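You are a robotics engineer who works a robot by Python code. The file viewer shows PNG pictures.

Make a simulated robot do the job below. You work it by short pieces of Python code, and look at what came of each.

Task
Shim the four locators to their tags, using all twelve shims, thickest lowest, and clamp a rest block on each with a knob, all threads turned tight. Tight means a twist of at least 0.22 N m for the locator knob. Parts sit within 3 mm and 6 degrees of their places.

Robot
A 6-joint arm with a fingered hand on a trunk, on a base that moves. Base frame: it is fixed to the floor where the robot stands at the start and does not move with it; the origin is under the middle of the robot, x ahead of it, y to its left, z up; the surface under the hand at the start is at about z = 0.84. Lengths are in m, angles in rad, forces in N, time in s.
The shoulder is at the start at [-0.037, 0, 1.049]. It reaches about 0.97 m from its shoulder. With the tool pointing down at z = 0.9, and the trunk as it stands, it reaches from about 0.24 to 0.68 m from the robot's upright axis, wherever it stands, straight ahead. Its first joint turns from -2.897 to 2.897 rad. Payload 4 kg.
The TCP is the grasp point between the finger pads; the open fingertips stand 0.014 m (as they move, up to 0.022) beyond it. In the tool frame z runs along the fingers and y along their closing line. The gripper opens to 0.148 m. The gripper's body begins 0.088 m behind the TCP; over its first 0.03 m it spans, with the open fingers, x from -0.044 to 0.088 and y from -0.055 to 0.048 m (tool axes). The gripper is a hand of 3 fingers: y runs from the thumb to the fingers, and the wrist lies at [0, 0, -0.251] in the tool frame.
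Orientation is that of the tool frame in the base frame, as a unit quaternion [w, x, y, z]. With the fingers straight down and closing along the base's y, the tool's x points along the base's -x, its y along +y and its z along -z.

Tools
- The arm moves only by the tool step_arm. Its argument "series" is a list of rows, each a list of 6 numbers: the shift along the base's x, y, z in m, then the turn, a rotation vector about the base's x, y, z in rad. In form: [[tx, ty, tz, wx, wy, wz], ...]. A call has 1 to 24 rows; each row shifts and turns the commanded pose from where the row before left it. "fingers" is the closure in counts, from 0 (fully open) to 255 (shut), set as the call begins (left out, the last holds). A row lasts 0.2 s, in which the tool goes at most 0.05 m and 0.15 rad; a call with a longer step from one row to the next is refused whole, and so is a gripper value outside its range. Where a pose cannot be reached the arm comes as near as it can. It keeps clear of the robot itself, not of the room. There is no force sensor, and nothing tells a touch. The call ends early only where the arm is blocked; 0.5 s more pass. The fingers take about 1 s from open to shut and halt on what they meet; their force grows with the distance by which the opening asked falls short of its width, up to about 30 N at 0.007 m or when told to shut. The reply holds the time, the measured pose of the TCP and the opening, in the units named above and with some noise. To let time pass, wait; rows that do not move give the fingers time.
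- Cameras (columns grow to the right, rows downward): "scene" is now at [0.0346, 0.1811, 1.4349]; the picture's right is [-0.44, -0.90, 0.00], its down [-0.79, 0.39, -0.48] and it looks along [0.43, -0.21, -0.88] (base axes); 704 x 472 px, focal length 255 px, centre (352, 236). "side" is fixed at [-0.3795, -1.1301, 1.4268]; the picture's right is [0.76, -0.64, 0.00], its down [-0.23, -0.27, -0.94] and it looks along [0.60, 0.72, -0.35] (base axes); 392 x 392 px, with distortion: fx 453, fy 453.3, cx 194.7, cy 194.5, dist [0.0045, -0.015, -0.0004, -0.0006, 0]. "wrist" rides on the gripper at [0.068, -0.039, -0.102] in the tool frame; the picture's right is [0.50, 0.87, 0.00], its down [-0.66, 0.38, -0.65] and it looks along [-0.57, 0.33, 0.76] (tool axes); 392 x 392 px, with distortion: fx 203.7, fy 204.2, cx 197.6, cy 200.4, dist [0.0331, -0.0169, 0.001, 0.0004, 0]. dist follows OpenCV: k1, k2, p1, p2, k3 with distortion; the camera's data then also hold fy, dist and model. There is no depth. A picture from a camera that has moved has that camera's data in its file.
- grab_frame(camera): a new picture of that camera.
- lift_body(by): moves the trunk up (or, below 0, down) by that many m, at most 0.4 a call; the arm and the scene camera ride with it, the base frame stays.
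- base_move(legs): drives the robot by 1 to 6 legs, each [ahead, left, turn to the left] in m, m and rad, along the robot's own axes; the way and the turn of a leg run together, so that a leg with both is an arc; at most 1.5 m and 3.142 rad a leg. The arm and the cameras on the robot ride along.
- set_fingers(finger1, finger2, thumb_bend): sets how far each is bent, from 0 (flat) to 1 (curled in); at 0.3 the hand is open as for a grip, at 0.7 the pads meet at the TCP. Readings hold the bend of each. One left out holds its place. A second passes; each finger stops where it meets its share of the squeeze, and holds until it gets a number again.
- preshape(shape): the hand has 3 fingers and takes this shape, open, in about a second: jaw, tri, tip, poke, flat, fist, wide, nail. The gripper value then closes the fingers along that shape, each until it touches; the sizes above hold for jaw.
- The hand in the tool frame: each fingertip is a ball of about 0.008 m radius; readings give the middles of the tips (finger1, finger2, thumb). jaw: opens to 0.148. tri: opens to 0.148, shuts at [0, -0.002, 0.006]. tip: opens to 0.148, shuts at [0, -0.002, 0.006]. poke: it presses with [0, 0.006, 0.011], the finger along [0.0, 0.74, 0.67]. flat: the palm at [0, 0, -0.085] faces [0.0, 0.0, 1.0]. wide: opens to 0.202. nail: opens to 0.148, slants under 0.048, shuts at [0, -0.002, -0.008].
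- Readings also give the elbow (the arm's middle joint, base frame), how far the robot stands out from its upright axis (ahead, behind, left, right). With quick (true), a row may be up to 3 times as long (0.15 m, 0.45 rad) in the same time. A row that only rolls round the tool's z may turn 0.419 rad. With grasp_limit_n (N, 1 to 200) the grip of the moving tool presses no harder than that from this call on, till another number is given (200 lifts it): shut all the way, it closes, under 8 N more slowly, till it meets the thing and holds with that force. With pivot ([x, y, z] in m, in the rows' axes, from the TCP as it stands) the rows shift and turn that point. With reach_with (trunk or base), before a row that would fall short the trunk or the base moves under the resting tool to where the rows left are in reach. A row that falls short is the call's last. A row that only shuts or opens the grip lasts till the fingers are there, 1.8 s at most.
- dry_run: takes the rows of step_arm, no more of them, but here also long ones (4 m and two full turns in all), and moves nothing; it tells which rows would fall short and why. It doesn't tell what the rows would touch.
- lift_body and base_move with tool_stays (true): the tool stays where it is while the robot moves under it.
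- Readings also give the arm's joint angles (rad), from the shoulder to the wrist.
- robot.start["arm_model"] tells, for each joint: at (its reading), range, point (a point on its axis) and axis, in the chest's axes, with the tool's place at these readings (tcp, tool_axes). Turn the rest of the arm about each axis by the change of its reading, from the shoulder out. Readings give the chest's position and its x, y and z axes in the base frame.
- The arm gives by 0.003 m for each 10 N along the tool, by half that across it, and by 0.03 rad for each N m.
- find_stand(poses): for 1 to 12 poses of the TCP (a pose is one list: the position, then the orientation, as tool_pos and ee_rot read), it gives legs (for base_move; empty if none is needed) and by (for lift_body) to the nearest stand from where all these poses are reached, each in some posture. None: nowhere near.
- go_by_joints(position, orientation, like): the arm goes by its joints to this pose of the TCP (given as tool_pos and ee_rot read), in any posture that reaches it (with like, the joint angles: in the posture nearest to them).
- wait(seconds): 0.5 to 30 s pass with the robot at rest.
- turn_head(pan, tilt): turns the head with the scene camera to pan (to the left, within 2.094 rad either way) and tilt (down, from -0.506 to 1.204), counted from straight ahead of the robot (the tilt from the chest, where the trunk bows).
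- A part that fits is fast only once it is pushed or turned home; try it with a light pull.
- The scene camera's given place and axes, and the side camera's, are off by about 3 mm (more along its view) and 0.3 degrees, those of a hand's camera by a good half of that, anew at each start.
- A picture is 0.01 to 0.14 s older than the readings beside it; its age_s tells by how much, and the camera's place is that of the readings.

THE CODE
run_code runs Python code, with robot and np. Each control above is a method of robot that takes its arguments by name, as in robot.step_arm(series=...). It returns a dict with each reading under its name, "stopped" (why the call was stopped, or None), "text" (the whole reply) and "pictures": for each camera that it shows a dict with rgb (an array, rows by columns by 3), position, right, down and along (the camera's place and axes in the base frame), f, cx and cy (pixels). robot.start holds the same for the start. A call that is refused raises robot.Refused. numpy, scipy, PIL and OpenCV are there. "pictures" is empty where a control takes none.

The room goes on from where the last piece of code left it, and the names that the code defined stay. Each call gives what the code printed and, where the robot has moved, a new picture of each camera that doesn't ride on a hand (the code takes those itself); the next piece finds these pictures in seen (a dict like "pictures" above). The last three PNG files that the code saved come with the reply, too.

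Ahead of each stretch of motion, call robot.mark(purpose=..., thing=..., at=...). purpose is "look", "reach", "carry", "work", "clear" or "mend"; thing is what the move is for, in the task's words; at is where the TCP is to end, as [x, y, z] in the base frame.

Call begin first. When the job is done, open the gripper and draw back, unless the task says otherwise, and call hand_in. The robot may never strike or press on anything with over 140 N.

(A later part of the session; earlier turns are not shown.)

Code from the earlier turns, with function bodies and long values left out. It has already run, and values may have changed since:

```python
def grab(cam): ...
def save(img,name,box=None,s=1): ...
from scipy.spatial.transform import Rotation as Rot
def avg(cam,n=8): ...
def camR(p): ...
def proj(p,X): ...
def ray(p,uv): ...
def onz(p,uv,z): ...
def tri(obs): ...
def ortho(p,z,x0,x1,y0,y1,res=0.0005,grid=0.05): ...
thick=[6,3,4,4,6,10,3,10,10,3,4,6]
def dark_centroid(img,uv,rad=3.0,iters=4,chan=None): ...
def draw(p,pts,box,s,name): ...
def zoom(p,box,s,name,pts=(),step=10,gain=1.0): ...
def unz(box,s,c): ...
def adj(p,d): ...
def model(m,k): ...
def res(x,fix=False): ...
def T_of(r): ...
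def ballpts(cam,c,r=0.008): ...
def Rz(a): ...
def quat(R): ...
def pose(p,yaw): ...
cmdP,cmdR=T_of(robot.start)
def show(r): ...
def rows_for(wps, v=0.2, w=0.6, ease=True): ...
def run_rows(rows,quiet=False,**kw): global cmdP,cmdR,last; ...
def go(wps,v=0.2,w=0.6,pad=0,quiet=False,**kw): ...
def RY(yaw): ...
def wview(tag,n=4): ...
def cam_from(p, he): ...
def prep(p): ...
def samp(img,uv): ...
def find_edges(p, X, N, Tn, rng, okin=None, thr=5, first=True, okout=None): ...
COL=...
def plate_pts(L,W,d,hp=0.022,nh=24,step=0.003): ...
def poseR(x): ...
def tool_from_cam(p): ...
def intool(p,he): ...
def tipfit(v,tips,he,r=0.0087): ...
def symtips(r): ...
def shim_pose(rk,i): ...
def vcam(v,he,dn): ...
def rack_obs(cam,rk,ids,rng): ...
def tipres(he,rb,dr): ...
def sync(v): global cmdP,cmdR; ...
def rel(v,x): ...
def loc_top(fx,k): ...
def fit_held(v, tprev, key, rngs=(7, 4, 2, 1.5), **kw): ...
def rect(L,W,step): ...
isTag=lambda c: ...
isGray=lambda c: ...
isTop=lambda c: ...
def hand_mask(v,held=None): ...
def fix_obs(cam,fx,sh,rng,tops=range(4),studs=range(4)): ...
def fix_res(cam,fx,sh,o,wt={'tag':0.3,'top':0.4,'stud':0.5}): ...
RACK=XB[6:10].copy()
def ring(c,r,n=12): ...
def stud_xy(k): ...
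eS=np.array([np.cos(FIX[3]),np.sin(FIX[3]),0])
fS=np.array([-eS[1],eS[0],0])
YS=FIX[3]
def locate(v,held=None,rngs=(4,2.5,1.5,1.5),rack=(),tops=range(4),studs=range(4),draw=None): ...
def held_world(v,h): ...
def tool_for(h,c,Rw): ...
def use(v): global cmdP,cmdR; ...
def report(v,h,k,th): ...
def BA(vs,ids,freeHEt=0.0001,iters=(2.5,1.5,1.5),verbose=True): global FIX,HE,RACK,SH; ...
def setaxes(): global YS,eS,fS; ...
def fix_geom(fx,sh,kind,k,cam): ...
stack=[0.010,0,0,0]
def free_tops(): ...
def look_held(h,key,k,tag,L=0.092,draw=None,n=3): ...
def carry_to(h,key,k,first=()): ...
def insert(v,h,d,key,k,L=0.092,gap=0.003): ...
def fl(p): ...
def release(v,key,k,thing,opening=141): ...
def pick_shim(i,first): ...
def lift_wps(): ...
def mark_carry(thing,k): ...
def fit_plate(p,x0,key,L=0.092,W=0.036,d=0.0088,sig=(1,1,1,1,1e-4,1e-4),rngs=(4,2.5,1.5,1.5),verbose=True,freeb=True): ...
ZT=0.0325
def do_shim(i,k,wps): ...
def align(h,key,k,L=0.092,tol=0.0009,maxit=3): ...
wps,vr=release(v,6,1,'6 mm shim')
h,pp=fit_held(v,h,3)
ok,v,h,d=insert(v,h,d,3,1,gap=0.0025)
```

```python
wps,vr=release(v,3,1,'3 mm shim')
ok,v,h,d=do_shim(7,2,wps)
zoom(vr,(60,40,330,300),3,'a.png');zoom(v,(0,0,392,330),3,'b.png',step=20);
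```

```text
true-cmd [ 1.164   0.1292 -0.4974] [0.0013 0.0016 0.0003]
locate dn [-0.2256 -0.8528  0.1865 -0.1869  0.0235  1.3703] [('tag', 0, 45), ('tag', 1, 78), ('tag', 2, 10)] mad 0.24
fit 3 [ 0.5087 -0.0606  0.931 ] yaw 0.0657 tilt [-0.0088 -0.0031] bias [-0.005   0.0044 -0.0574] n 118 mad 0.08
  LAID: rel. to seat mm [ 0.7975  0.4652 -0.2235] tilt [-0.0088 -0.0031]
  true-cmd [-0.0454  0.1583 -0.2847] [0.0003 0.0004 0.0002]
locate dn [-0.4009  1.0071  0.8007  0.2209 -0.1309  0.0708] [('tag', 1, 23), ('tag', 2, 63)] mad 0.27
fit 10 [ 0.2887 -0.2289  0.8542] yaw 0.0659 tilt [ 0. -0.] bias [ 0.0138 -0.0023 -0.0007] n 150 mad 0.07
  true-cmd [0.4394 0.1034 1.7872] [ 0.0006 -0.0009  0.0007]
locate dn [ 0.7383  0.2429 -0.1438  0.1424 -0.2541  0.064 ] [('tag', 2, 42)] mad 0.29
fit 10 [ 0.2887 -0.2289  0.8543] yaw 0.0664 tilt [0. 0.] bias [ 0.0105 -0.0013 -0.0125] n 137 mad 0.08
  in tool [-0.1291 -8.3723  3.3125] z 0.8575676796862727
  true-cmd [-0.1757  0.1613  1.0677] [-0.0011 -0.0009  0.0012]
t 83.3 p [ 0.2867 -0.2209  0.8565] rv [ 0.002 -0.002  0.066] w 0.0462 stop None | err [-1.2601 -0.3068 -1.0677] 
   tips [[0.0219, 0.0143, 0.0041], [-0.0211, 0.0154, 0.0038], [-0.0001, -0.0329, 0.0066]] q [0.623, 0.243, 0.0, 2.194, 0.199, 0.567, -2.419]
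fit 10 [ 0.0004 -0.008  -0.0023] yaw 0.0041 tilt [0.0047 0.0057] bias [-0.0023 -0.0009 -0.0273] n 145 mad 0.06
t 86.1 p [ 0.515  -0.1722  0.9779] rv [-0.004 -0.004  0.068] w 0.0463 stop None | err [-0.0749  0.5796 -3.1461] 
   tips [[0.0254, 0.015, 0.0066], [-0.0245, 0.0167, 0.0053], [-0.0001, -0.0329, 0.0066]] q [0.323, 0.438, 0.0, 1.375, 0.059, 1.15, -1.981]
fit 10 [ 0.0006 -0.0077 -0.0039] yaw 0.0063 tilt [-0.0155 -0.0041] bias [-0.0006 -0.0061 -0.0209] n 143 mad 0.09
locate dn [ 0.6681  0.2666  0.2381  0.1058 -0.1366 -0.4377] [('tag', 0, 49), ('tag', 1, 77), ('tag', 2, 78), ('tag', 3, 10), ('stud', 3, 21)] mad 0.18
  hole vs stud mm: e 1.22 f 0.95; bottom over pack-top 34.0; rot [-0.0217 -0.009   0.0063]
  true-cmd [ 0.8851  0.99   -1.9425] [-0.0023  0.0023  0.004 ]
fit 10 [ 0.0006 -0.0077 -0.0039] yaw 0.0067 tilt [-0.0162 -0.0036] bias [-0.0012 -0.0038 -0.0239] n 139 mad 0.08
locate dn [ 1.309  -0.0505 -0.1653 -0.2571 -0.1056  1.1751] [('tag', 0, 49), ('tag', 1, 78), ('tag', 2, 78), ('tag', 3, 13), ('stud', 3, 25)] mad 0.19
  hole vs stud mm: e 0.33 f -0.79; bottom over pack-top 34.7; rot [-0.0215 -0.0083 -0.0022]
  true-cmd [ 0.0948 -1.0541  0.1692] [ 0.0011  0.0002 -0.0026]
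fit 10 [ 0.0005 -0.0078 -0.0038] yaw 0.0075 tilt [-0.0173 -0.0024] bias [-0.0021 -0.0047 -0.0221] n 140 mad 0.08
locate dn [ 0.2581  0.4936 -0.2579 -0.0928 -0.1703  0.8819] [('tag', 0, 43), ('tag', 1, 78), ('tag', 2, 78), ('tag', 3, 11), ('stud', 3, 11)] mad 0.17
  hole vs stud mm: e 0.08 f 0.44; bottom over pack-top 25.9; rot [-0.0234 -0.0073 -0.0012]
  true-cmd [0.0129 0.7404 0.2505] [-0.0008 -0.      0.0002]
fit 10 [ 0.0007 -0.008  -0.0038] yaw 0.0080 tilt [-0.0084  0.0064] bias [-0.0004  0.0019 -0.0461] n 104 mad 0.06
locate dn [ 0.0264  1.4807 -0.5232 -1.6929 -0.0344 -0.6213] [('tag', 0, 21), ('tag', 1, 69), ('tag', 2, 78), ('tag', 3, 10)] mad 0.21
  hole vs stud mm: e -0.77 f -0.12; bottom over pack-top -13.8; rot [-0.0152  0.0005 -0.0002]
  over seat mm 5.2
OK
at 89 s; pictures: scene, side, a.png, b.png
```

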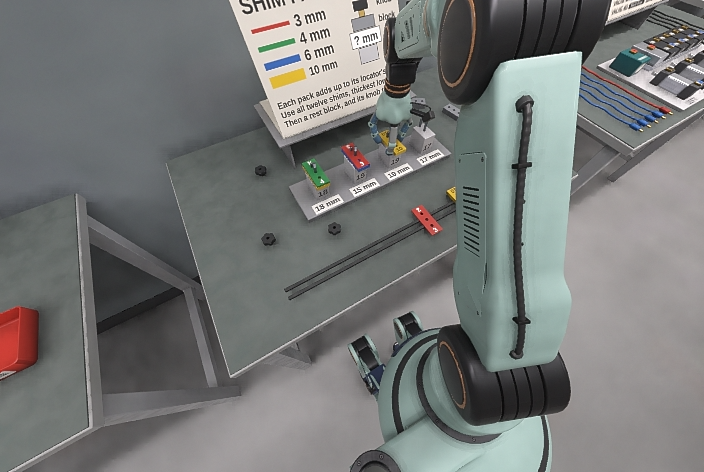

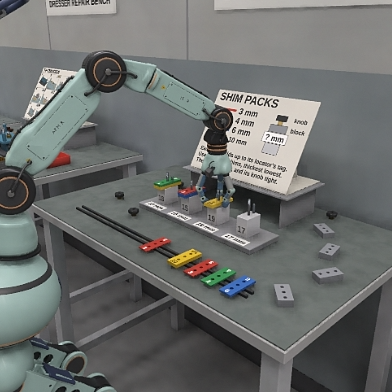

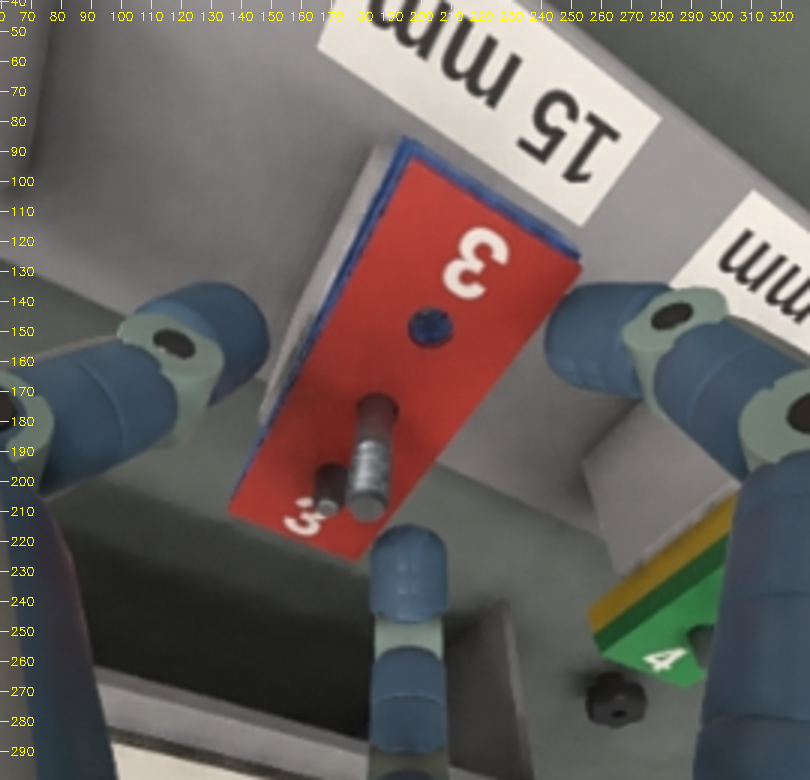

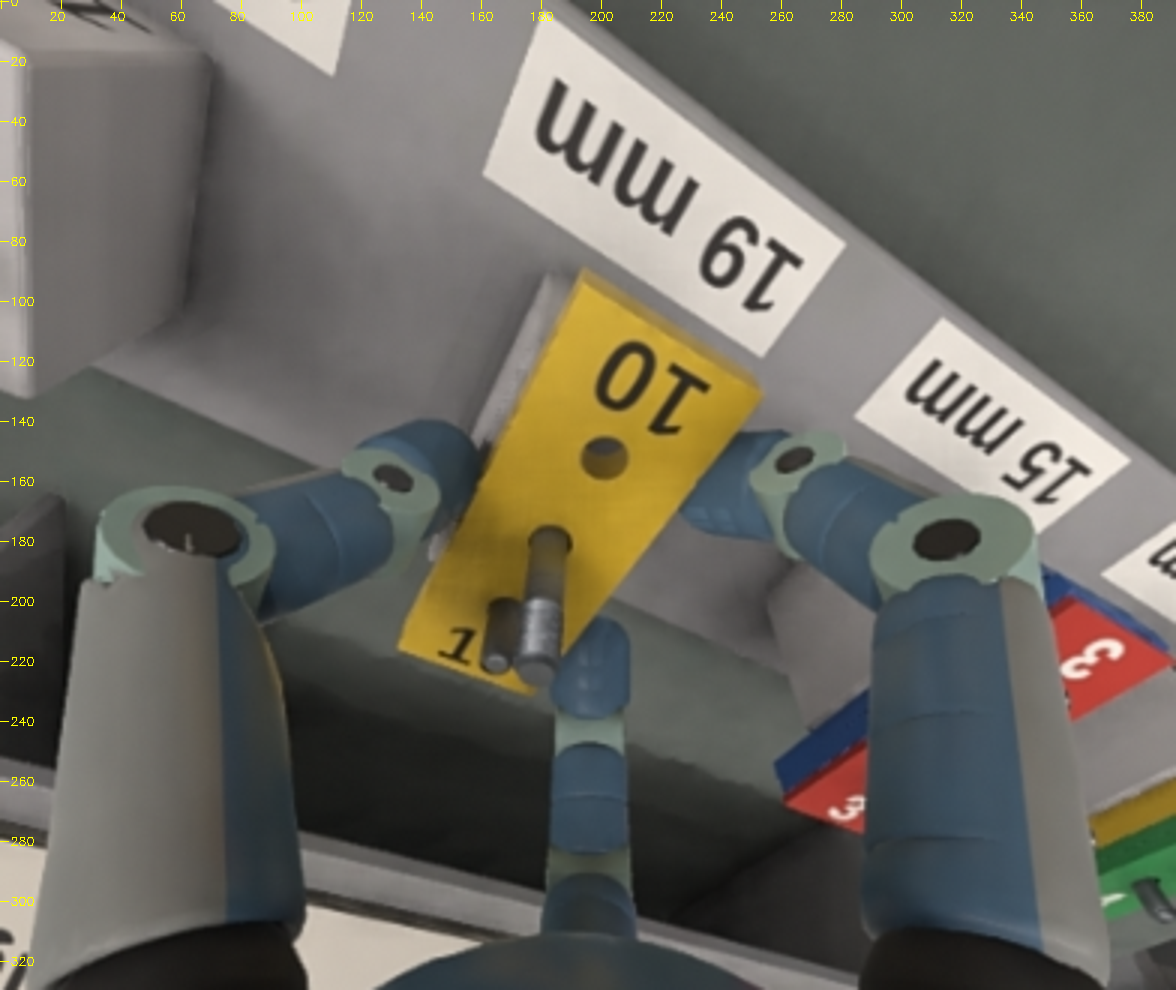

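```python
c=shim_pose(RACK,11)[0]
t=robot.dry_run(series=[[0,0,0.05,0,0,0],list(c+[0,0.008,0.07]-cmdP-[0,0,0.05])+[0,0,0],[0,0,-0.066,0,0,0]])['text']; print(t)
assert 'every row' in t
wps,vr=release(v,10,2,'10 mm shim')
ok,v,h,d=do_shim(11,2,wps)
zoom(vr,(60,40,330,300),3,'a.png');zoom(v,(0,0,392,330),3,'b.png',step=20);
```

```text
every row is in reach
fingertips at the last pose, as now bent (base frame): [[0.278, -0.456, 0.848], [0.328, -0.453, 0.848], [0.306, -0.503, 0.846]]
  true-cmd [-0.8626 -0.2617  2.7094] [-0.0001 -0.0017 -0.0006]
locate dn [ 0.3495 -0.7746 -0.1007 -0.2473 -0.0766  0.5256] [('tag', 0, 16), ('tag', 1, 42), ('tag', 2, 78), ('tag', 3, 10)] mad 0.19
fit 10 [ 0.5153 -0.1815  0.9225] yaw 0.0858 tilt [-0.0065 -0.0017] bias [ 0.0001 -0.0053 -0.0442] n 103 mad 0.07
  LAID: rel. to seat mm [-0.7019 -0.7506  0.2358] tilt [-0.0065 -0.0017]
  true-cmd [-0.2011 -0.116  -2.9908] [-0.0003 -0.0015 -0.0005]
locate dn [ 0.116   0.1778  1.1586 -0.1463  0.1447  1.2634] [('tag', 3, 23)] mad 0.29
fit 6 [ 0.3054 -0.4764  0.8502] yaw 0.0677 tilt [-0. -0.] bias [-0.0149 -0.003   0.0226] n 150 mad 0.08
  true-cmd [ 0.5988 -0.3479  0.5271] [0.0043 0.0019 0.0018]
locate dn [-1.7984  0.94    0.1748  0.0432 -0.0998 -0.0691] [] mad 0.25
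fit 6 [ 0.3054 -0.4764  0.8502] yaw 0.0675 tilt [ 0. -0.] bias [ 0.0005 -0.0046  0.0058] n 138 mad 0.08
  in tool [-0.9294 -7.7177  5.241 ] z 0.8554310844626608
  true-cmd [-0.8441 -0.5634  0.6311] [ 0.0012  0.003  -0.0001]
t 94.8 p [ 0.3041 -0.4708  0.8543] rv [-0.006  0.     0.064] w 0.0479 stop None | err [ 0.0939 -2.064  -1.1311] 
   tips [[0.0241, 0.013, 0.0052], [-0.0219, 0.0139, 0.005], [-0.0003, -0.0345, 0.0063]] q [0.963, 0.661, 0.0, 1.482, 0.185, 0.899, -2.705]
fit 6 [ 0.0008 -0.0086 -0.0048] yaw -0.0079 tilt [-0.0034 -0.0007] bias [-0.0082 -0.0046 -0.0086] n 150 mad 0.10
t 98.5 p [ 0.5146 -0.1728  0.9764] rv [ 0.004 -0.004  0.072] w 0.0471 stop None | err [ 0.0035 -0.5725 -3.1528] 
   tips [[0.0248, 0.0146, 0.0061], [-0.0244, 0.0153, 0.0051], [-0.0003, -0.0345, 0.0063]] q [0.328, 0.442, 0.0, 1.374, 0.068, 1.154, -1.995]
fit 6 [ 0.001  -0.0086 -0.0061] yaw -0.0089 tilt [-0.0064 -0.0108] bias [ 0.0056  0.0039 -0.0262] n 133 mad 0.10
locate dn [-0.0758 -0.3022  0.4082  0.0256 -0.0155  0.2373] [('tag', 0, 51), ('tag', 1, 78), ('tag', 2, 58), ('tag', 3, 10), ('stud', 3, 17)] mad 0.17
  hole vs stud mm: e 1.36 f 0.31; bottom over pack-top 34.6; rot [-0.0044 -0.013  -0.0025]
  true-cmd [ 1.0358  0.3852 -1.6713] [-0.0021 -0.0027 -0.0015]
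fit 6 [ 0.0013 -0.0086 -0.0063] yaw -0.0129 tilt [-0.0066 -0.0065] bias [ 0.0063  0.0045 -0.0593] n 133 mad 0.09
locate dn [-0.6683  0.0736 -0.0427 -0.2553  0.0554  0.298 ] [('tag', 0, 52), ('tag', 1, 78), ('tag', 2, 58), ('tag', 3, 10), ('stud', 3, 19)] mad 0.18
  hole vs stud mm: e 1.03 f -0.80; bottom over pack-top 33.9; rot [-0.0028 -0.0102 -0.0064]
  true-cmd [ 0.4395 -0.907  -0.2948] [ 0.0022 -0.0015 -0.0024]
fit 6 [ 0.0013 -0.0085 -0.0061] yaw -0.0131 tilt [ 0.0022 -0.0046] bias [ 0.0036  0.0051 -0.0659] n 136 mad 0.10
locate dn [ 1.171  -0.1655  1.0257 -0.0033 -0.1318 -1.2228] [('tag', 0, 59), ('tag', 1, 78), ('tag', 2, 58), ('tag', 3, 10), ('stud', 3, 19)] mad 0.16
  hole vs stud mm: e 0.37 f -0.05; bottom over pack-top 35.1; rot [ 0.0042 -0.0063  0.002 ]
  true-cmd [0.1343 0.1342 0.4087] [-0.0017  0.0015  0.0022]
fit 6 [ 0.0015 -0.0083 -0.0067] yaw -0.0141 tilt [ 0.0057 -0.0131] bias [ 0.0094  0.0062 -0.0358] n 133 mad 0.10
locate dn [ 0.5689  0.3627 -0.3401 -0.1187 -0.0575 -0.5175] [('tag', 0, 54), ('tag', 1, 78), ('tag', 2, 58), ('tag', 3, 10)] mad 0.17
  hole vs stud mm: e -0.15 f 0.46; bottom over pack-top 24.2; rot [ 0.0094 -0.0161  0.0014]
  true-cmd [-0.5929  0.1574 -0.7796] [ 0.0012 -0.0016  0.0003]
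fit 6 [ 0.0018 -0.0083 -0.0067] yaw -0.0153 tilt [ 0.008  -0.0109] bias [ 0.0026  0.0001 -0.0328] n 108 mad 0.09
locate dn [-0.6432  0.1606  0.1455  1.2573  0.0146 -1.0892] [('tag', 0, 32), ('tag', 1, 68), ('tag', 2, 75), ('tag', 3, 10)] mad 0.18
  hole vs stud mm: e -0.09 f -0.27; bottom over pack-top -5.9; rot [ 0.0105 -0.0118  0.0001]
  over seat mm 3.1
OK
at 103 s; pictures: scene, side, a.png, b.png
```

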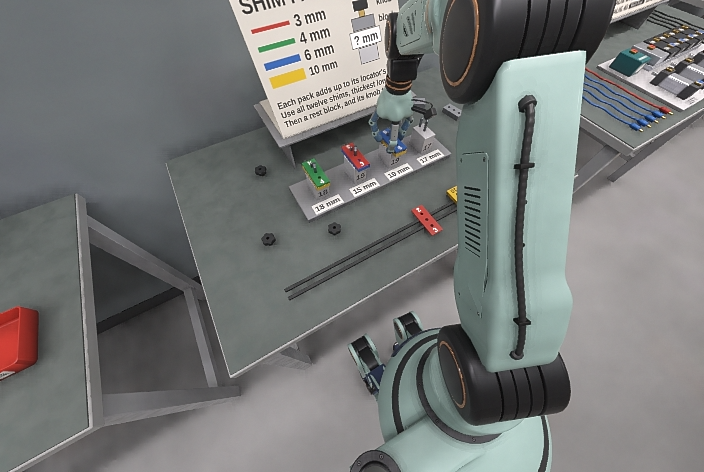

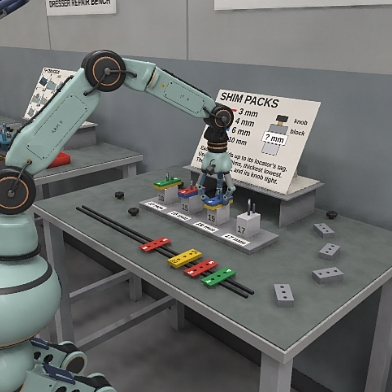

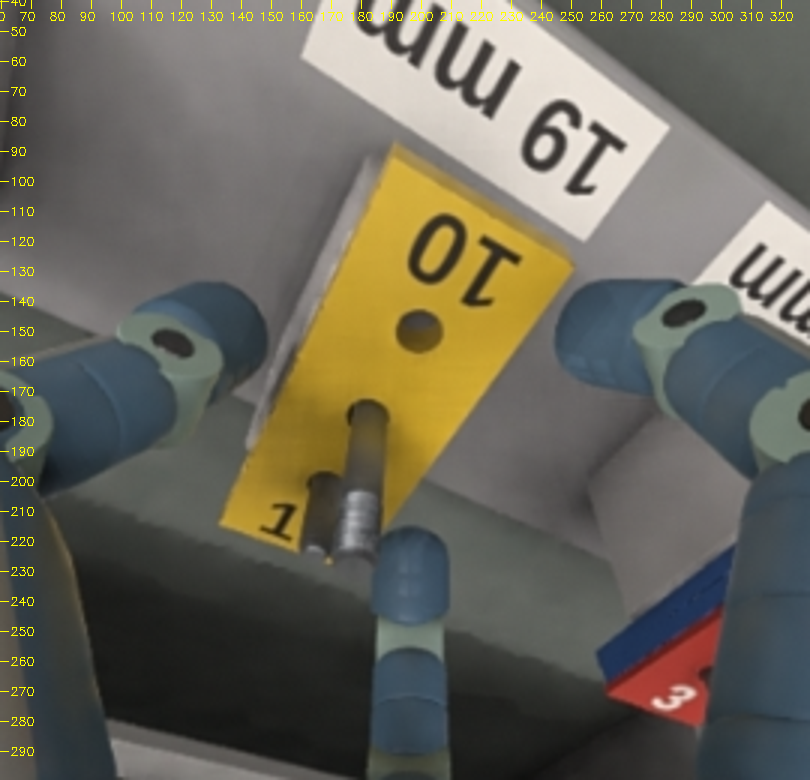

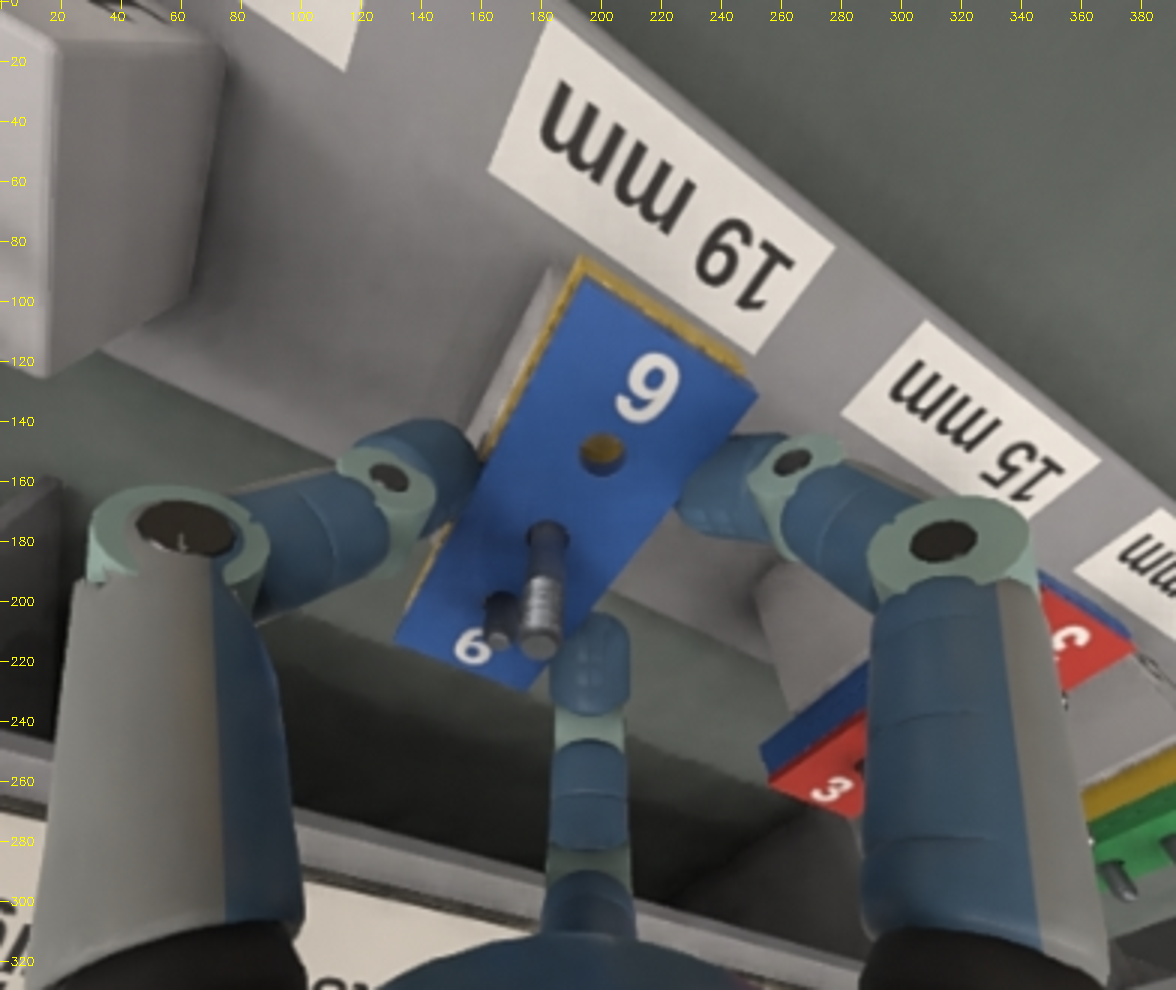

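```python
def carry_to(h,key,k,first=()):
    th=0.016 if key=='B' else key*0.001
    P,R=tool_for(h,stud_xy(k)+[0,0,ZT+0.0058+th]-eS*0.0009,Rz(YS))
    p0=cmdP.copy(); wps=list(first)
    if wps: p0=wps[-1][0]
    a=P-eS*0.10+[0,0,0.004]
    mid=p0+(a-p0)*0.45; mid[2]=p0[2]+(a[2]-p0[2])*0.7
    wps+=[(mid,R,0.2),(a,R,0.2),(P-eS*0.018+[0,0,0.003],R,0.18),(P,R,0.06)]
    go(wps,pad=1)
wps,vr=release(v,6,2,'6 mm shim')
ok,v,h,d=do_shim(6,2,wps)
zoom(vr,(60,40,330,300),3,'a.png');zoom(v,(0,0,392,330),3,'b.png',step=20);
```

```text
true-cmd [-0.1953 -0.492   0.5841] [-0.001   0.0019  0.0013]
locate dn [-0.5574  0.3846  0.2461  0.3233  0.0329 -1.13  ] [('tag', 0, 21), ('tag', 1, 43), ('tag', 2, 75), ('tag', 3, 10)] mad 0.22
fit 6 [ 0.5155 -0.1813  0.9283] yaw 0.0731 tilt [-0.0061 -0.0002] bias [-0.0022 -0.0016 -0.0518] n 112 mad 0.06
  LAID: rel. to seat mm [-0.579  -0.5977  0.0725] tilt [-0.0061 -0.0002]
  true-cmd [0.0259 0.0848 0.4658] [-0.0013 -0.0004 -0.0001]
locate dn [-1.7417  0.1723 -0.1223 -0.3195  0.0128  0.1027] [('tag', 0, 16), ('tag', 1, 33), ('tag', 2, 23), ('tag', 3, 11)] mad 0.27
fit 3 [ 0.2844 -0.1671  0.8473] yaw 0.0662 tilt [ 0. -0.] bias [0.0085 0.0019 0.0525] n 152 mad 0.06
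  true-cmd [ 0.1517 -1.545   0.8582] [ 0.0042 -0.0015  0.0005]
locate dn [ 0.3388  1.1397 -0.782  -0.0129 -1.345   0.0063] [('tag', 1, 15), ('tag', 2, 15)] mad 0.25
fit 3 [ 0.2845 -0.1671  0.8472] yaw 0.0668 tilt [ 0. -0.] bias [ 0.0151 -0.0019  0.0204] n 150 mad 0.06
  in tool [ -0.7589 -10.8446   8.2526] z 0.8554082182899225
  true-cmd [-0.7655  2.6615  1.9082] [-0.003   0.0012 -0.0077]
locate dn [-0.8867  0.6263 -0.1043  0.0462 -0.1175  1.4123] [('tag', 1, 15), ('tag', 2, 17)] mad 0.24
fit 3 [ 0.2845 -0.1671  0.8473] yaw 0.0669 tilt [ 0. -0.] bias [-0.0008 -0.0033  0.0231] n 149 mad 0.06
  in tool [-0.3283 -9.1087  7.7299] z 0.8549978242820832
  true-cmd [-0.2924  0.874   0.3422] [ 0.0029  0.0033 -0.0021]
t 108.9 p [ 0.2838 -0.1616  0.8543] rv [-0.014  0.     0.054] w 0.0484 stop None | err [ 0.1476 -3.5841 -0.6978] 
   tips [[0.0229, 0.0143, 0.0037], [-0.0213, 0.0137, 0.0037], [0.0005, -0.0336, 0.006]] q [0.476, 0.175, 0.0, 2.307, 0.147, 0.499, -2.224]
fit 3 [-0.0003 -0.0089 -0.0072] yaw 0.0020 tilt [ 0.017  -0.0077] bias [-0.0003 -0.0059  0.0174] n 141 mad 0.07
t 111.8 p [ 0.5146 -0.1726  0.9747] rv [-0.018 -0.002  0.07 ] w 0.0472 stop None | err [-0.2835 -0.7999 -4.8537] 
   tips [[0.0243, 0.0159, 0.0057], [-0.0227, 0.0163, 0.0052], [0.0005, -0.0329, 0.0066]] q [0.318, 0.442, 0.0, 1.379, 0.044, 1.145, -1.972]
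fit 3 [ 0.     -0.0077 -0.008 ] yaw -0.0019 tilt [-0.0053  0.0017] bias [0.0019 0.0073 0.0152] n 147 mad 0.08
locate dn [-0.1476  0.8301  0.5294  0.0724  0.0275 -0.0793] [('tag', 0, 45), ('tag', 1, 75), ('tag', 2, 72), ('tag', 3, 12), ('stud', 3, 20)] mad 0.18
  hole vs stud mm: e 0.17 f 0.63; bottom over pack-top 34.0; rot [-0.0239  0.0009  0.0006]
  true-cmd [ 0.7101 -0.3835 -3.4839] [-0.0009 -0.0069  0.0045]
fit 3 [-0.0005 -0.0077 -0.0079] yaw 0.0061 tilt [ 0.0026 -0.01  ] bias [-0.0076  0.0037 -0.0035] n 141 mad 0.11
locate dn [ 0.2288  0.0425  1.258  -0.0146 -0.1066 -1.339 ] [('tag', 0, 37), ('tag', 1, 78), ('tag', 2, 60), ('tag', 3, 13), ('stud', 3, 14)] mad 0.18
  hole vs stud mm: e -0.36 f -0.86; bottom over pack-top 25.7; rot [-0.0206 -0.0066  0.009 ]
  true-cmd [ 0.1853 -0.9915  0.1497] [-0.0056  0.0035  0.0003]
fit 3 [ 0.     -0.0077 -0.008 ] yaw -0.0039 tilt [ 0.004  -0.0129] bias [-0.0008  0.0046 -0.0282] n 108 mad 0.09
locate dn [-0.0157  0.672  -0.5241 -0.0824 -0.0056  1.6415] [('tag', 0, 24), ('tag', 1, 78), ('tag', 2, 58), ('tag', 3, 10)] mad 0.17
  hole vs stud mm: e 0.64 f 0.01; bottom over pack-top 0.5; rot [-0.0205 -0.0083 -0.0097]
  over seat mm 3.5
OK
at 114 s; pictures: scene, side, a.png, b.png
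```

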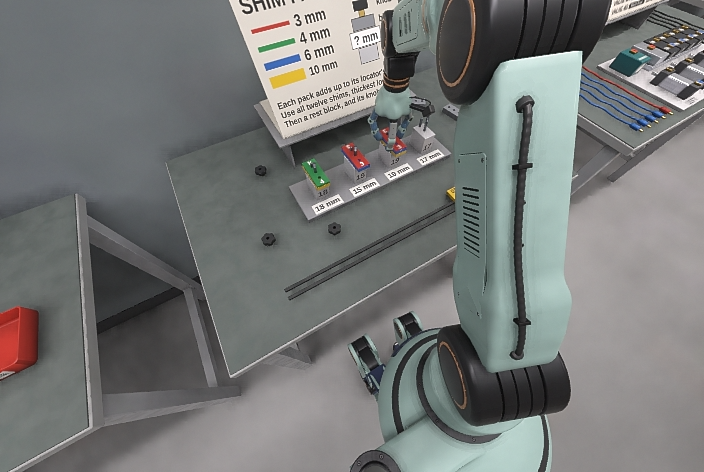

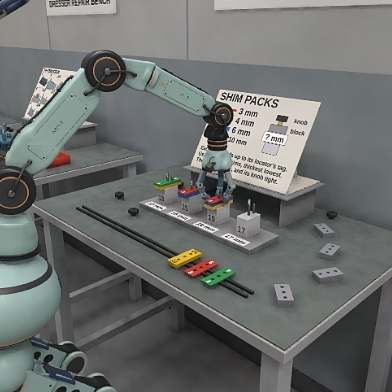

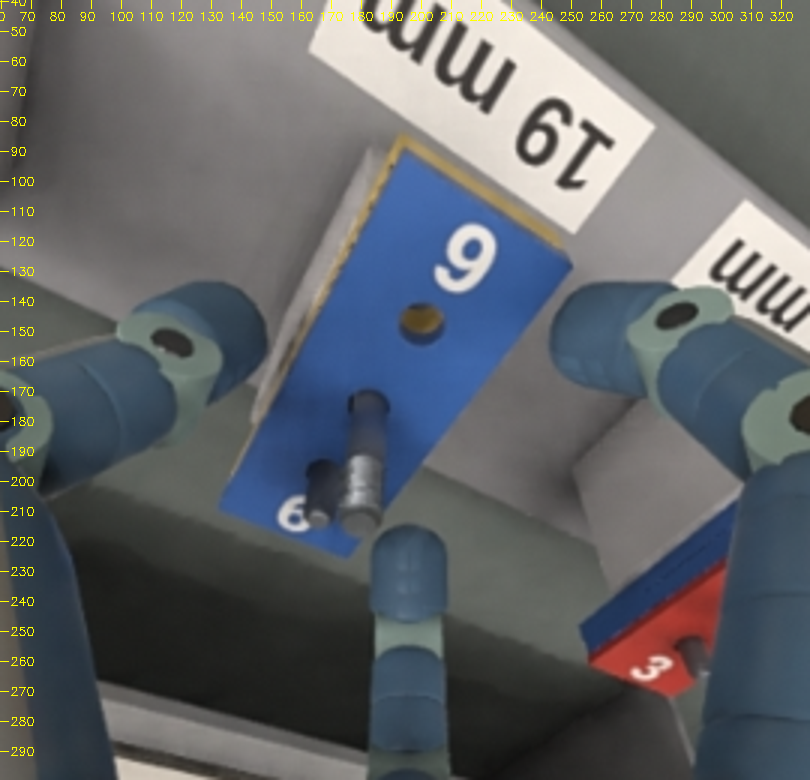

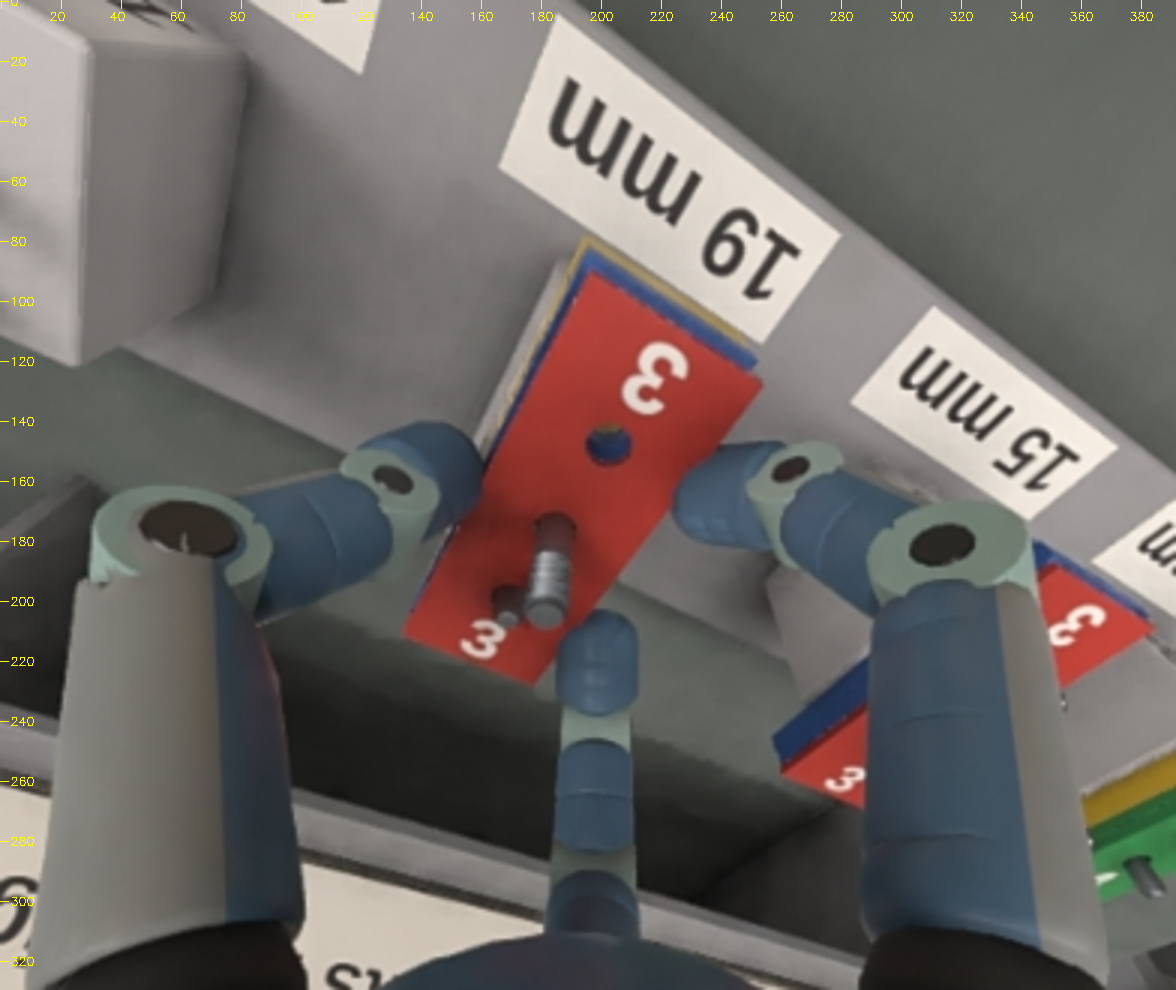

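```python
def carry_to(h,key,k,first=()):
    th=0.016 if key=='B' else key*0.001
    P,R=tool_for(h,stud_xy(k)+[0,0,ZT+0.007+th]-eS*0.0009,Rz(YS))
    p0=cmdP.copy(); wps=list(first)
    if wps: p0=wps[-1][0]
    a=P-eS*0.10+[0,0,0.004]
    mid=p0+(a-p0)*0.45; mid[2]=p0[2]+(a[2]-p0[2])*0.7
    wps+=[(mid,R,0.2),(a,R,0.2),(P-eS*0.018+[0,0,0.003],R,0.18),(P,R,0.06)]
    go(wps,pad=1)
def do_shim(i,k,wps):
    th=thick[i]
    h,vg=pick_shim(i,wps)
    mark_carry('%d mm shim'%th,k); carry_to(h,th,k,lift_wps())
    v,h,d,e=align(h,th,k)
    ok,v,h,d=insert(v,h,d,th,k,gap=0.0025 if stack[k]>0 else 0.0042); print('OK' if ok else 'FAILED')
    return ok,v,h,d
wps,vr=release(v,3,2,'3 mm shim')
ok,v,h,d=do_shim(8,3,wps)
zoom(vr,(60,40,330,300),3,'a.png');zoom(v,(0,0,392,330),3,'b.png',step=20);
```

```text
true-cmd [0.3504 0.3907 1.0295] [-0.0013  0.0011  0.0003]
locate dn [-0.0457  0.6984 -0.5175 -0.0683  0.0005  1.5826] [('tag', 0, 20), ('tag', 1, 47), ('tag', 2, 58), ('tag', 3, 10)] mad 0.17
fit 3 [ 0.5167 -0.1811  0.9311] yaw 0.0590 tilt [-0.0074 -0.0045] bias [-0.0048  0.0013 -0.0792] n 122 mad 0.08
  LAID: rel. to seat mm [ 0.6565 -0.3866 -0.125 ] tilt [-0.0074 -0.0045]
  true-cmd [ 0.0767 -0.1877  0.0053] [-0.0001 -0.     -0.0001]
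locate dn [-0.2493  1.0835 -0.8109  0.127   0.0819  1.1329] [('tag', 1, 7), ('tag', 2, 33), ('tag', 3, 22)] mad 0.24
fit 10 [ 0.2928 -0.2908  0.8542] yaw 0.0663 tilt [0. 0.] bias [0.0058 0.0021 0.0123] n 148 mad 0.05
  true-cmd [-0.4951  0.2119 -1.6591] [ 0.0039 -0.0028  0.0029]
locate dn [ 0.0867  0.7849 -1.6532 -0.1254  0.4178  0.0453] [('tag', 2, 15), ('tag', 3, 19)] mad 0.34
fit 10 [ 0.2928 -0.2908  0.8543] yaw 0.0661 tilt [0. 0.] bias [ 0.0054 -0.0028 -0.0153] n 139 mad 0.07
  in tool [-0.5731 -7.9148  3.3277] z 0.8575842194475116
  true-cmd [-0.5428 -0.3348  1.0842] [-0.0024  0.0009 -0.0019]
t 119.9 p [ 0.2919 -0.2844  0.8566] rv [0.    0.    0.064] w 0.0461 stop None | err [ 0.1569 -1.4365 -0.9842] 
   tips [[0.0208, 0.0139, 0.0036], [-0.0201, 0.0138, 0.0037], [0.0, -0.0327, 0.0063]] q [0.737, 0.33, 0.0, 2.054, 0.202, 0.634, -2.527]
fit 10 [ 0.0006 -0.0084 -0.0028] yaw -0.0018 tilt [ 0.009  -0.0055] bias [-0.0013 -0.0005 -0.0042] n 148 mad 0.07
t 122.8 p [ 0.5199 -0.2937  0.9827] rv [-0.008  0.006  0.07 ] w 0.047 stop None | err [-2.22   -1.5095 -0.8034] 
   tips [[0.0238, 0.0149, 0.0051], [-0.0229, 0.0148, 0.0052], [-0.0005, -0.034, 0.0061]] q [0.513, 0.607, 0.0, 1.084, 0.082, 1.293, -2.168]
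fit 10 [ 0.0007 -0.0084 -0.0041] yaw -0.0045 tilt [-0.0157 -0.0091] bias [ 0.0005 -0.008  -0.0161] n 147 mad 0.09
locate dn [ 0.0018 -0.8551  0.3959 -0.0479 -0.0131  1.0117] [('tag', 1, 62), ('tag', 2, 73), ('tag', 3, 78)] mad 0.15
  hole vs stud mm: e -2.21 f -0.04; bottom over pack-top 38.5; rot [-0.0251 -0.0053 -0.0027]
  true-cmd [-1.4898  0.1381  0.2437] [-0.0007 -0.      0.    ]
fit 10 [ 0.0006 -0.0085 -0.0042] yaw -0.0011 tilt [-0.0037 -0.0168] bias [ 0.0052 -0.0072 -0.0319] n 150 mad 0.09
locate dn [ 0.549   0.616   1.4392  0.0116 -0.0596 -0.6962] [('tag', 1, 58), ('tag', 2, 71), ('tag', 3, 78)] mad 0.13
  hole vs stud mm: e 0.25 f -0.58; bottom over pack-top 34.5; rot [ 0.0144 -0.0089  0.0015]
  true-cmd [ 0.9436 -0.4905  0.0997] [ 0.0019 -0.0021 -0.0019]
fit 10 [ 0.0005 -0.0085 -0.0045] yaw 0.0011 tilt [-0.011  -0.0203] bias [-0.0007 -0.0068 -0.0109] n 146 mad 0.09
locate dn [ 0.0109  0.3007  0.0034  0.0131 -0.0163  0.3512] [('tag', 1, 53), ('tag', 2, 72), ('tag', 3, 78)] mad 0.14
  hole vs stud mm: e 0.21 f -0.55; bottom over pack-top 25.4; rot [ 0.0076 -0.0132  0.0035]
  true-cmd [ 0.1956 -0.3073  0.1973] [ 0.0001 -0.0003 -0.0001]
fit 10 [ 0.0006 -0.0084 -0.0049] yaw -0.0031 tilt [-0.0215 -0.0226] bias [-0.0001 -0.0032 -0.0389] n 107 mad 0.07
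locate dn [ 0.2216  1.5179  0.9149  0.0337 -0.0683  0.8487] [('tag', 1, 18), ('tag', 2, 72), ('tag', 3, 78)] mad 0.20
  hole vs stud mm: e 0.32 f -0.67; bottom over pack-top -13.1; rot [-0.0031 -0.0186 -0.001 ]
  over seat mm 3.9
OK
at 126 s; pictures: scene, side, a.png, b.png
```

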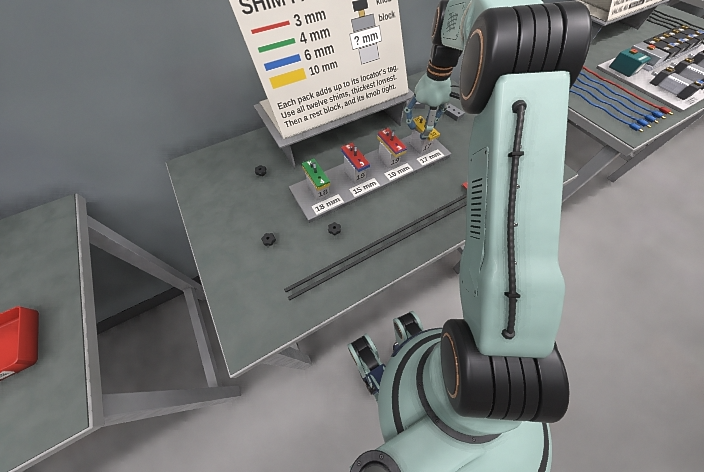

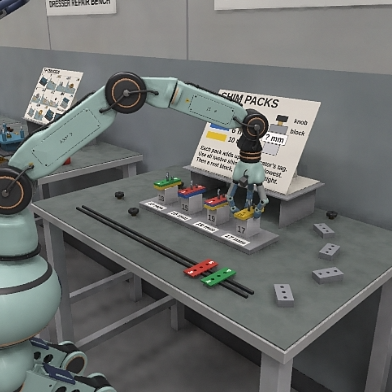

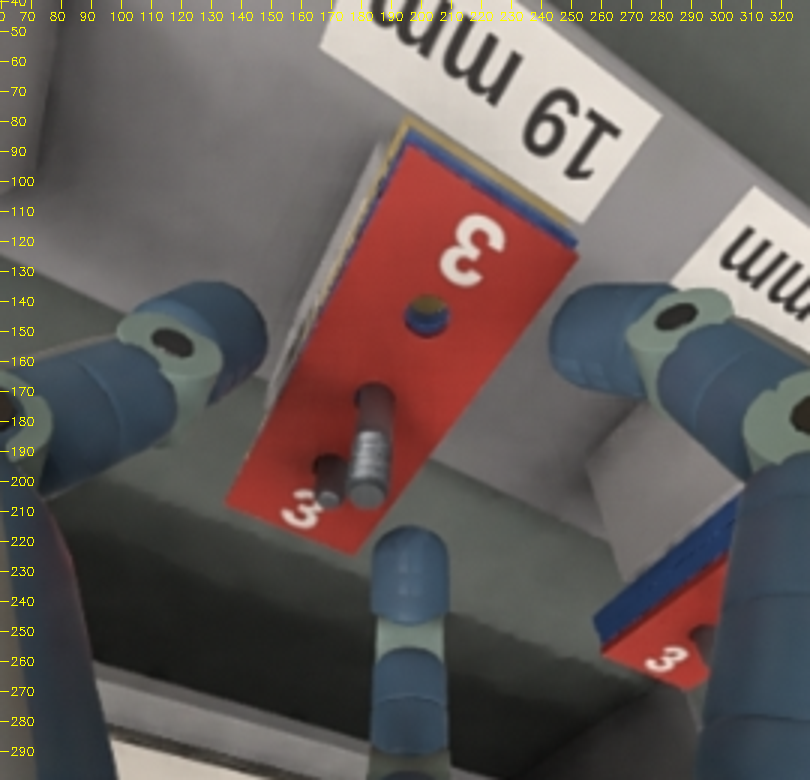

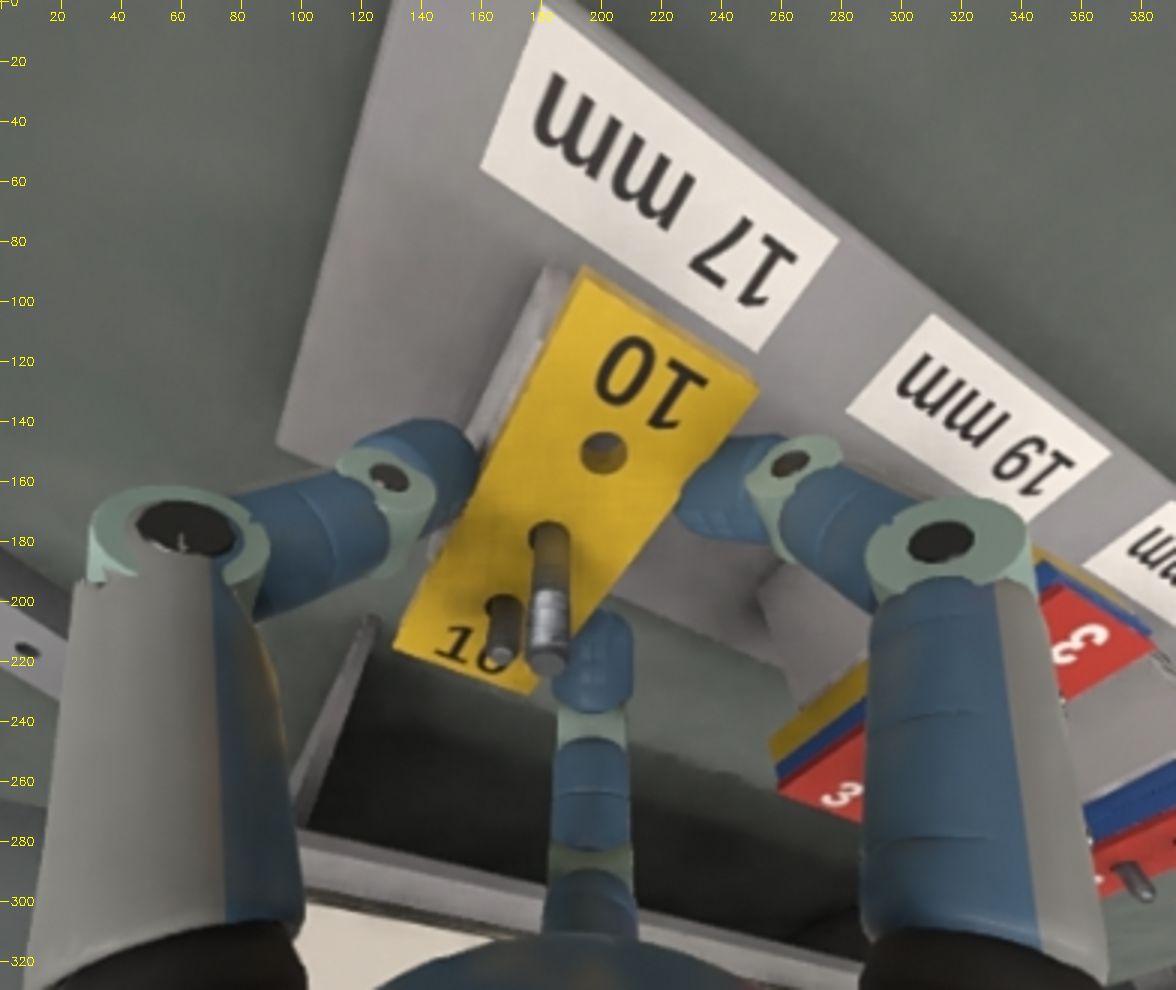

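```python
wps,vr=release(v,10,3,'10 mm shim')
ok,v,h,d=do_shim(10,3,wps)
zoom(vr,(60,40,330,300),3,'a.png');zoom(v,(0,0,392,330),3,'b.png',step=20);
```

```text
true-cmd [ 0.0945 -0.4014  0.0555] [-0.0003 -0.0024  0.0032]
locate dn [ 0.213   1.4835  0.9017  0.065  -0.0606  1.0124] [('tag', 1, 17), ('tag', 2, 44), ('tag', 3, 78)] mad 0.16
fit 10 [ 0.5246 -0.301   0.9246] yaw 0.0653 tilt [-0.0037 -0.0035] bias [ 0.0001 -0.0023 -0.0766] n 109 mad 0.07
  LAID: rel. to seat mm [ 0.4627 -0.5643  0.3172] tilt [-0.0037 -0.0035]
  true-cmd [ 0.0136 -0.0998 -0.2918] [-0.0007  0.0007  0.0001]
locate dn [-0.2046  0.5607  0.0942 -0.0524  0.0625 -0.0209] [('tag', 3, 33)] mad 0.28
fit 4 [ 0.3013 -0.4145  0.8481] yaw 0.0668 tilt [-0. -0.] bias [-0.0077 -0.0024  0.0042] n 146 mad 0.08
  true-cmd [ 0.6704  0.7368 -2.0503] [0.001  0.006  0.0032]
locate dn [-0.4673  1.2753 -0.2455  0.1622  0.0106  0.7866] [('tag', 3, 10)] mad 0.26
fit 4 [ 0.3012 -0.4145  0.8483] yaw 0.0670 tilt [-0. -0.] bias [-0.0157 -0.0026 -0.0108] n 144 mad 0.06
  in tool [-0.2763 -8.3412  7.6151] z 0.8559075913456599
  true-cmd [-0.3229  0.1326  1.9076] [-0.0063 -0.0019 -0.0071]
t 131.8 p [ 0.2989 -0.4074  0.856 ] rv [-0.002 -0.004  0.056] w 0.0505 stop None | err [-1.4766 -1.2179  0.0924] 
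   tips [[0.0237, 0.0146, 0.0046], [-0.0237, 0.0158, 0.0036], [0.0006, -0.0328, 0.0049]] q [0.902, 0.538, 0.0, 1.709, 0.199, 0.789, -2.662]
fit 4 [ 0.0002 -0.0079 -0.0067] yaw -0.0050 tilt [0.0023 0.0009] bias [-0.001  -0.0046  0.0041] n 142 mad 0.07
t 134.8 p [ 0.525  -0.2935  0.9806] rv [0.006 0.    0.078] w 0.0482 stop None | err [ 2.5325 -0.8866 -0.8382] 
   tips [[0.0232, 0.0152, 0.0033], [-0.0221, 0.014, 0.004], [-0.0004, -0.0331, 0.0055]] q [0.517, 0.625, 0.0, 1.058, 0.098, 1.307, -2.183]
fit 4 [ 0.     -0.0079 -0.0071] yaw -0.0017 tilt [ 0.0081 -0.001 ] bias [ 0.0004  0.0056 -0.0528] n 143 mad 0.08
locate dn [-1.1106  1.1436  0.1103 -0.1068  0.01   -1.28  ] [('tag', 1, 55), ('tag', 2, 72), ('tag', 3, 59)] mad 0.15
  hole vs stud mm: e 0.74 f -0.50; bottom over pack-top 38.8; rot [0.0144 0.0022 0.0069]
  true-cmd [ 1.8807 -0.5377 -0.2217] [0.0085 0.0036 0.0036]
fit 4 [ 0.0001 -0.0082 -0.0072] yaw -0.0028 tilt [0.0061 0.0087] bias [-0.0054  0.0044 -0.0925] n 139 mad 0.09
locate dn [-0.2687 -0.7235 -0.2306 -2.1879  0.0561  0.481 ] [('tag', 1, 49), ('tag', 2, 73), ('tag', 3, 59)] mad 0.13
  hole vs stud mm: e -0.40 f 0.04; bottom over pack-top 26.5; rot [0.0096 0.0113 0.0056]
  true-cmd [-0.6634  0.4982  1.0896] [-0.0021 -0.0004 -0.0002]
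fit 4 [-0.0003 -0.0089 -0.0069] yaw 0.0046 tilt [0.0002 0.0021] bias [-0.0107  0.0005 -0.0743] n 108 mad 0.07
locate dn [ 0.9242  0.0656  1.0128 -0.1224 -0.0628  0.804 ] [('tag', 1, 20), ('tag', 2, 72), ('tag', 3, 78)] mad 0.19
  hole vs stud mm: e -0.99 f -0.18; bottom over pack-top -4.6; rot [0.0053 0.0038 0.0046]
  over seat mm 2.4
OK
at 137 s; pictures: scene, side, a.png, b.png
```

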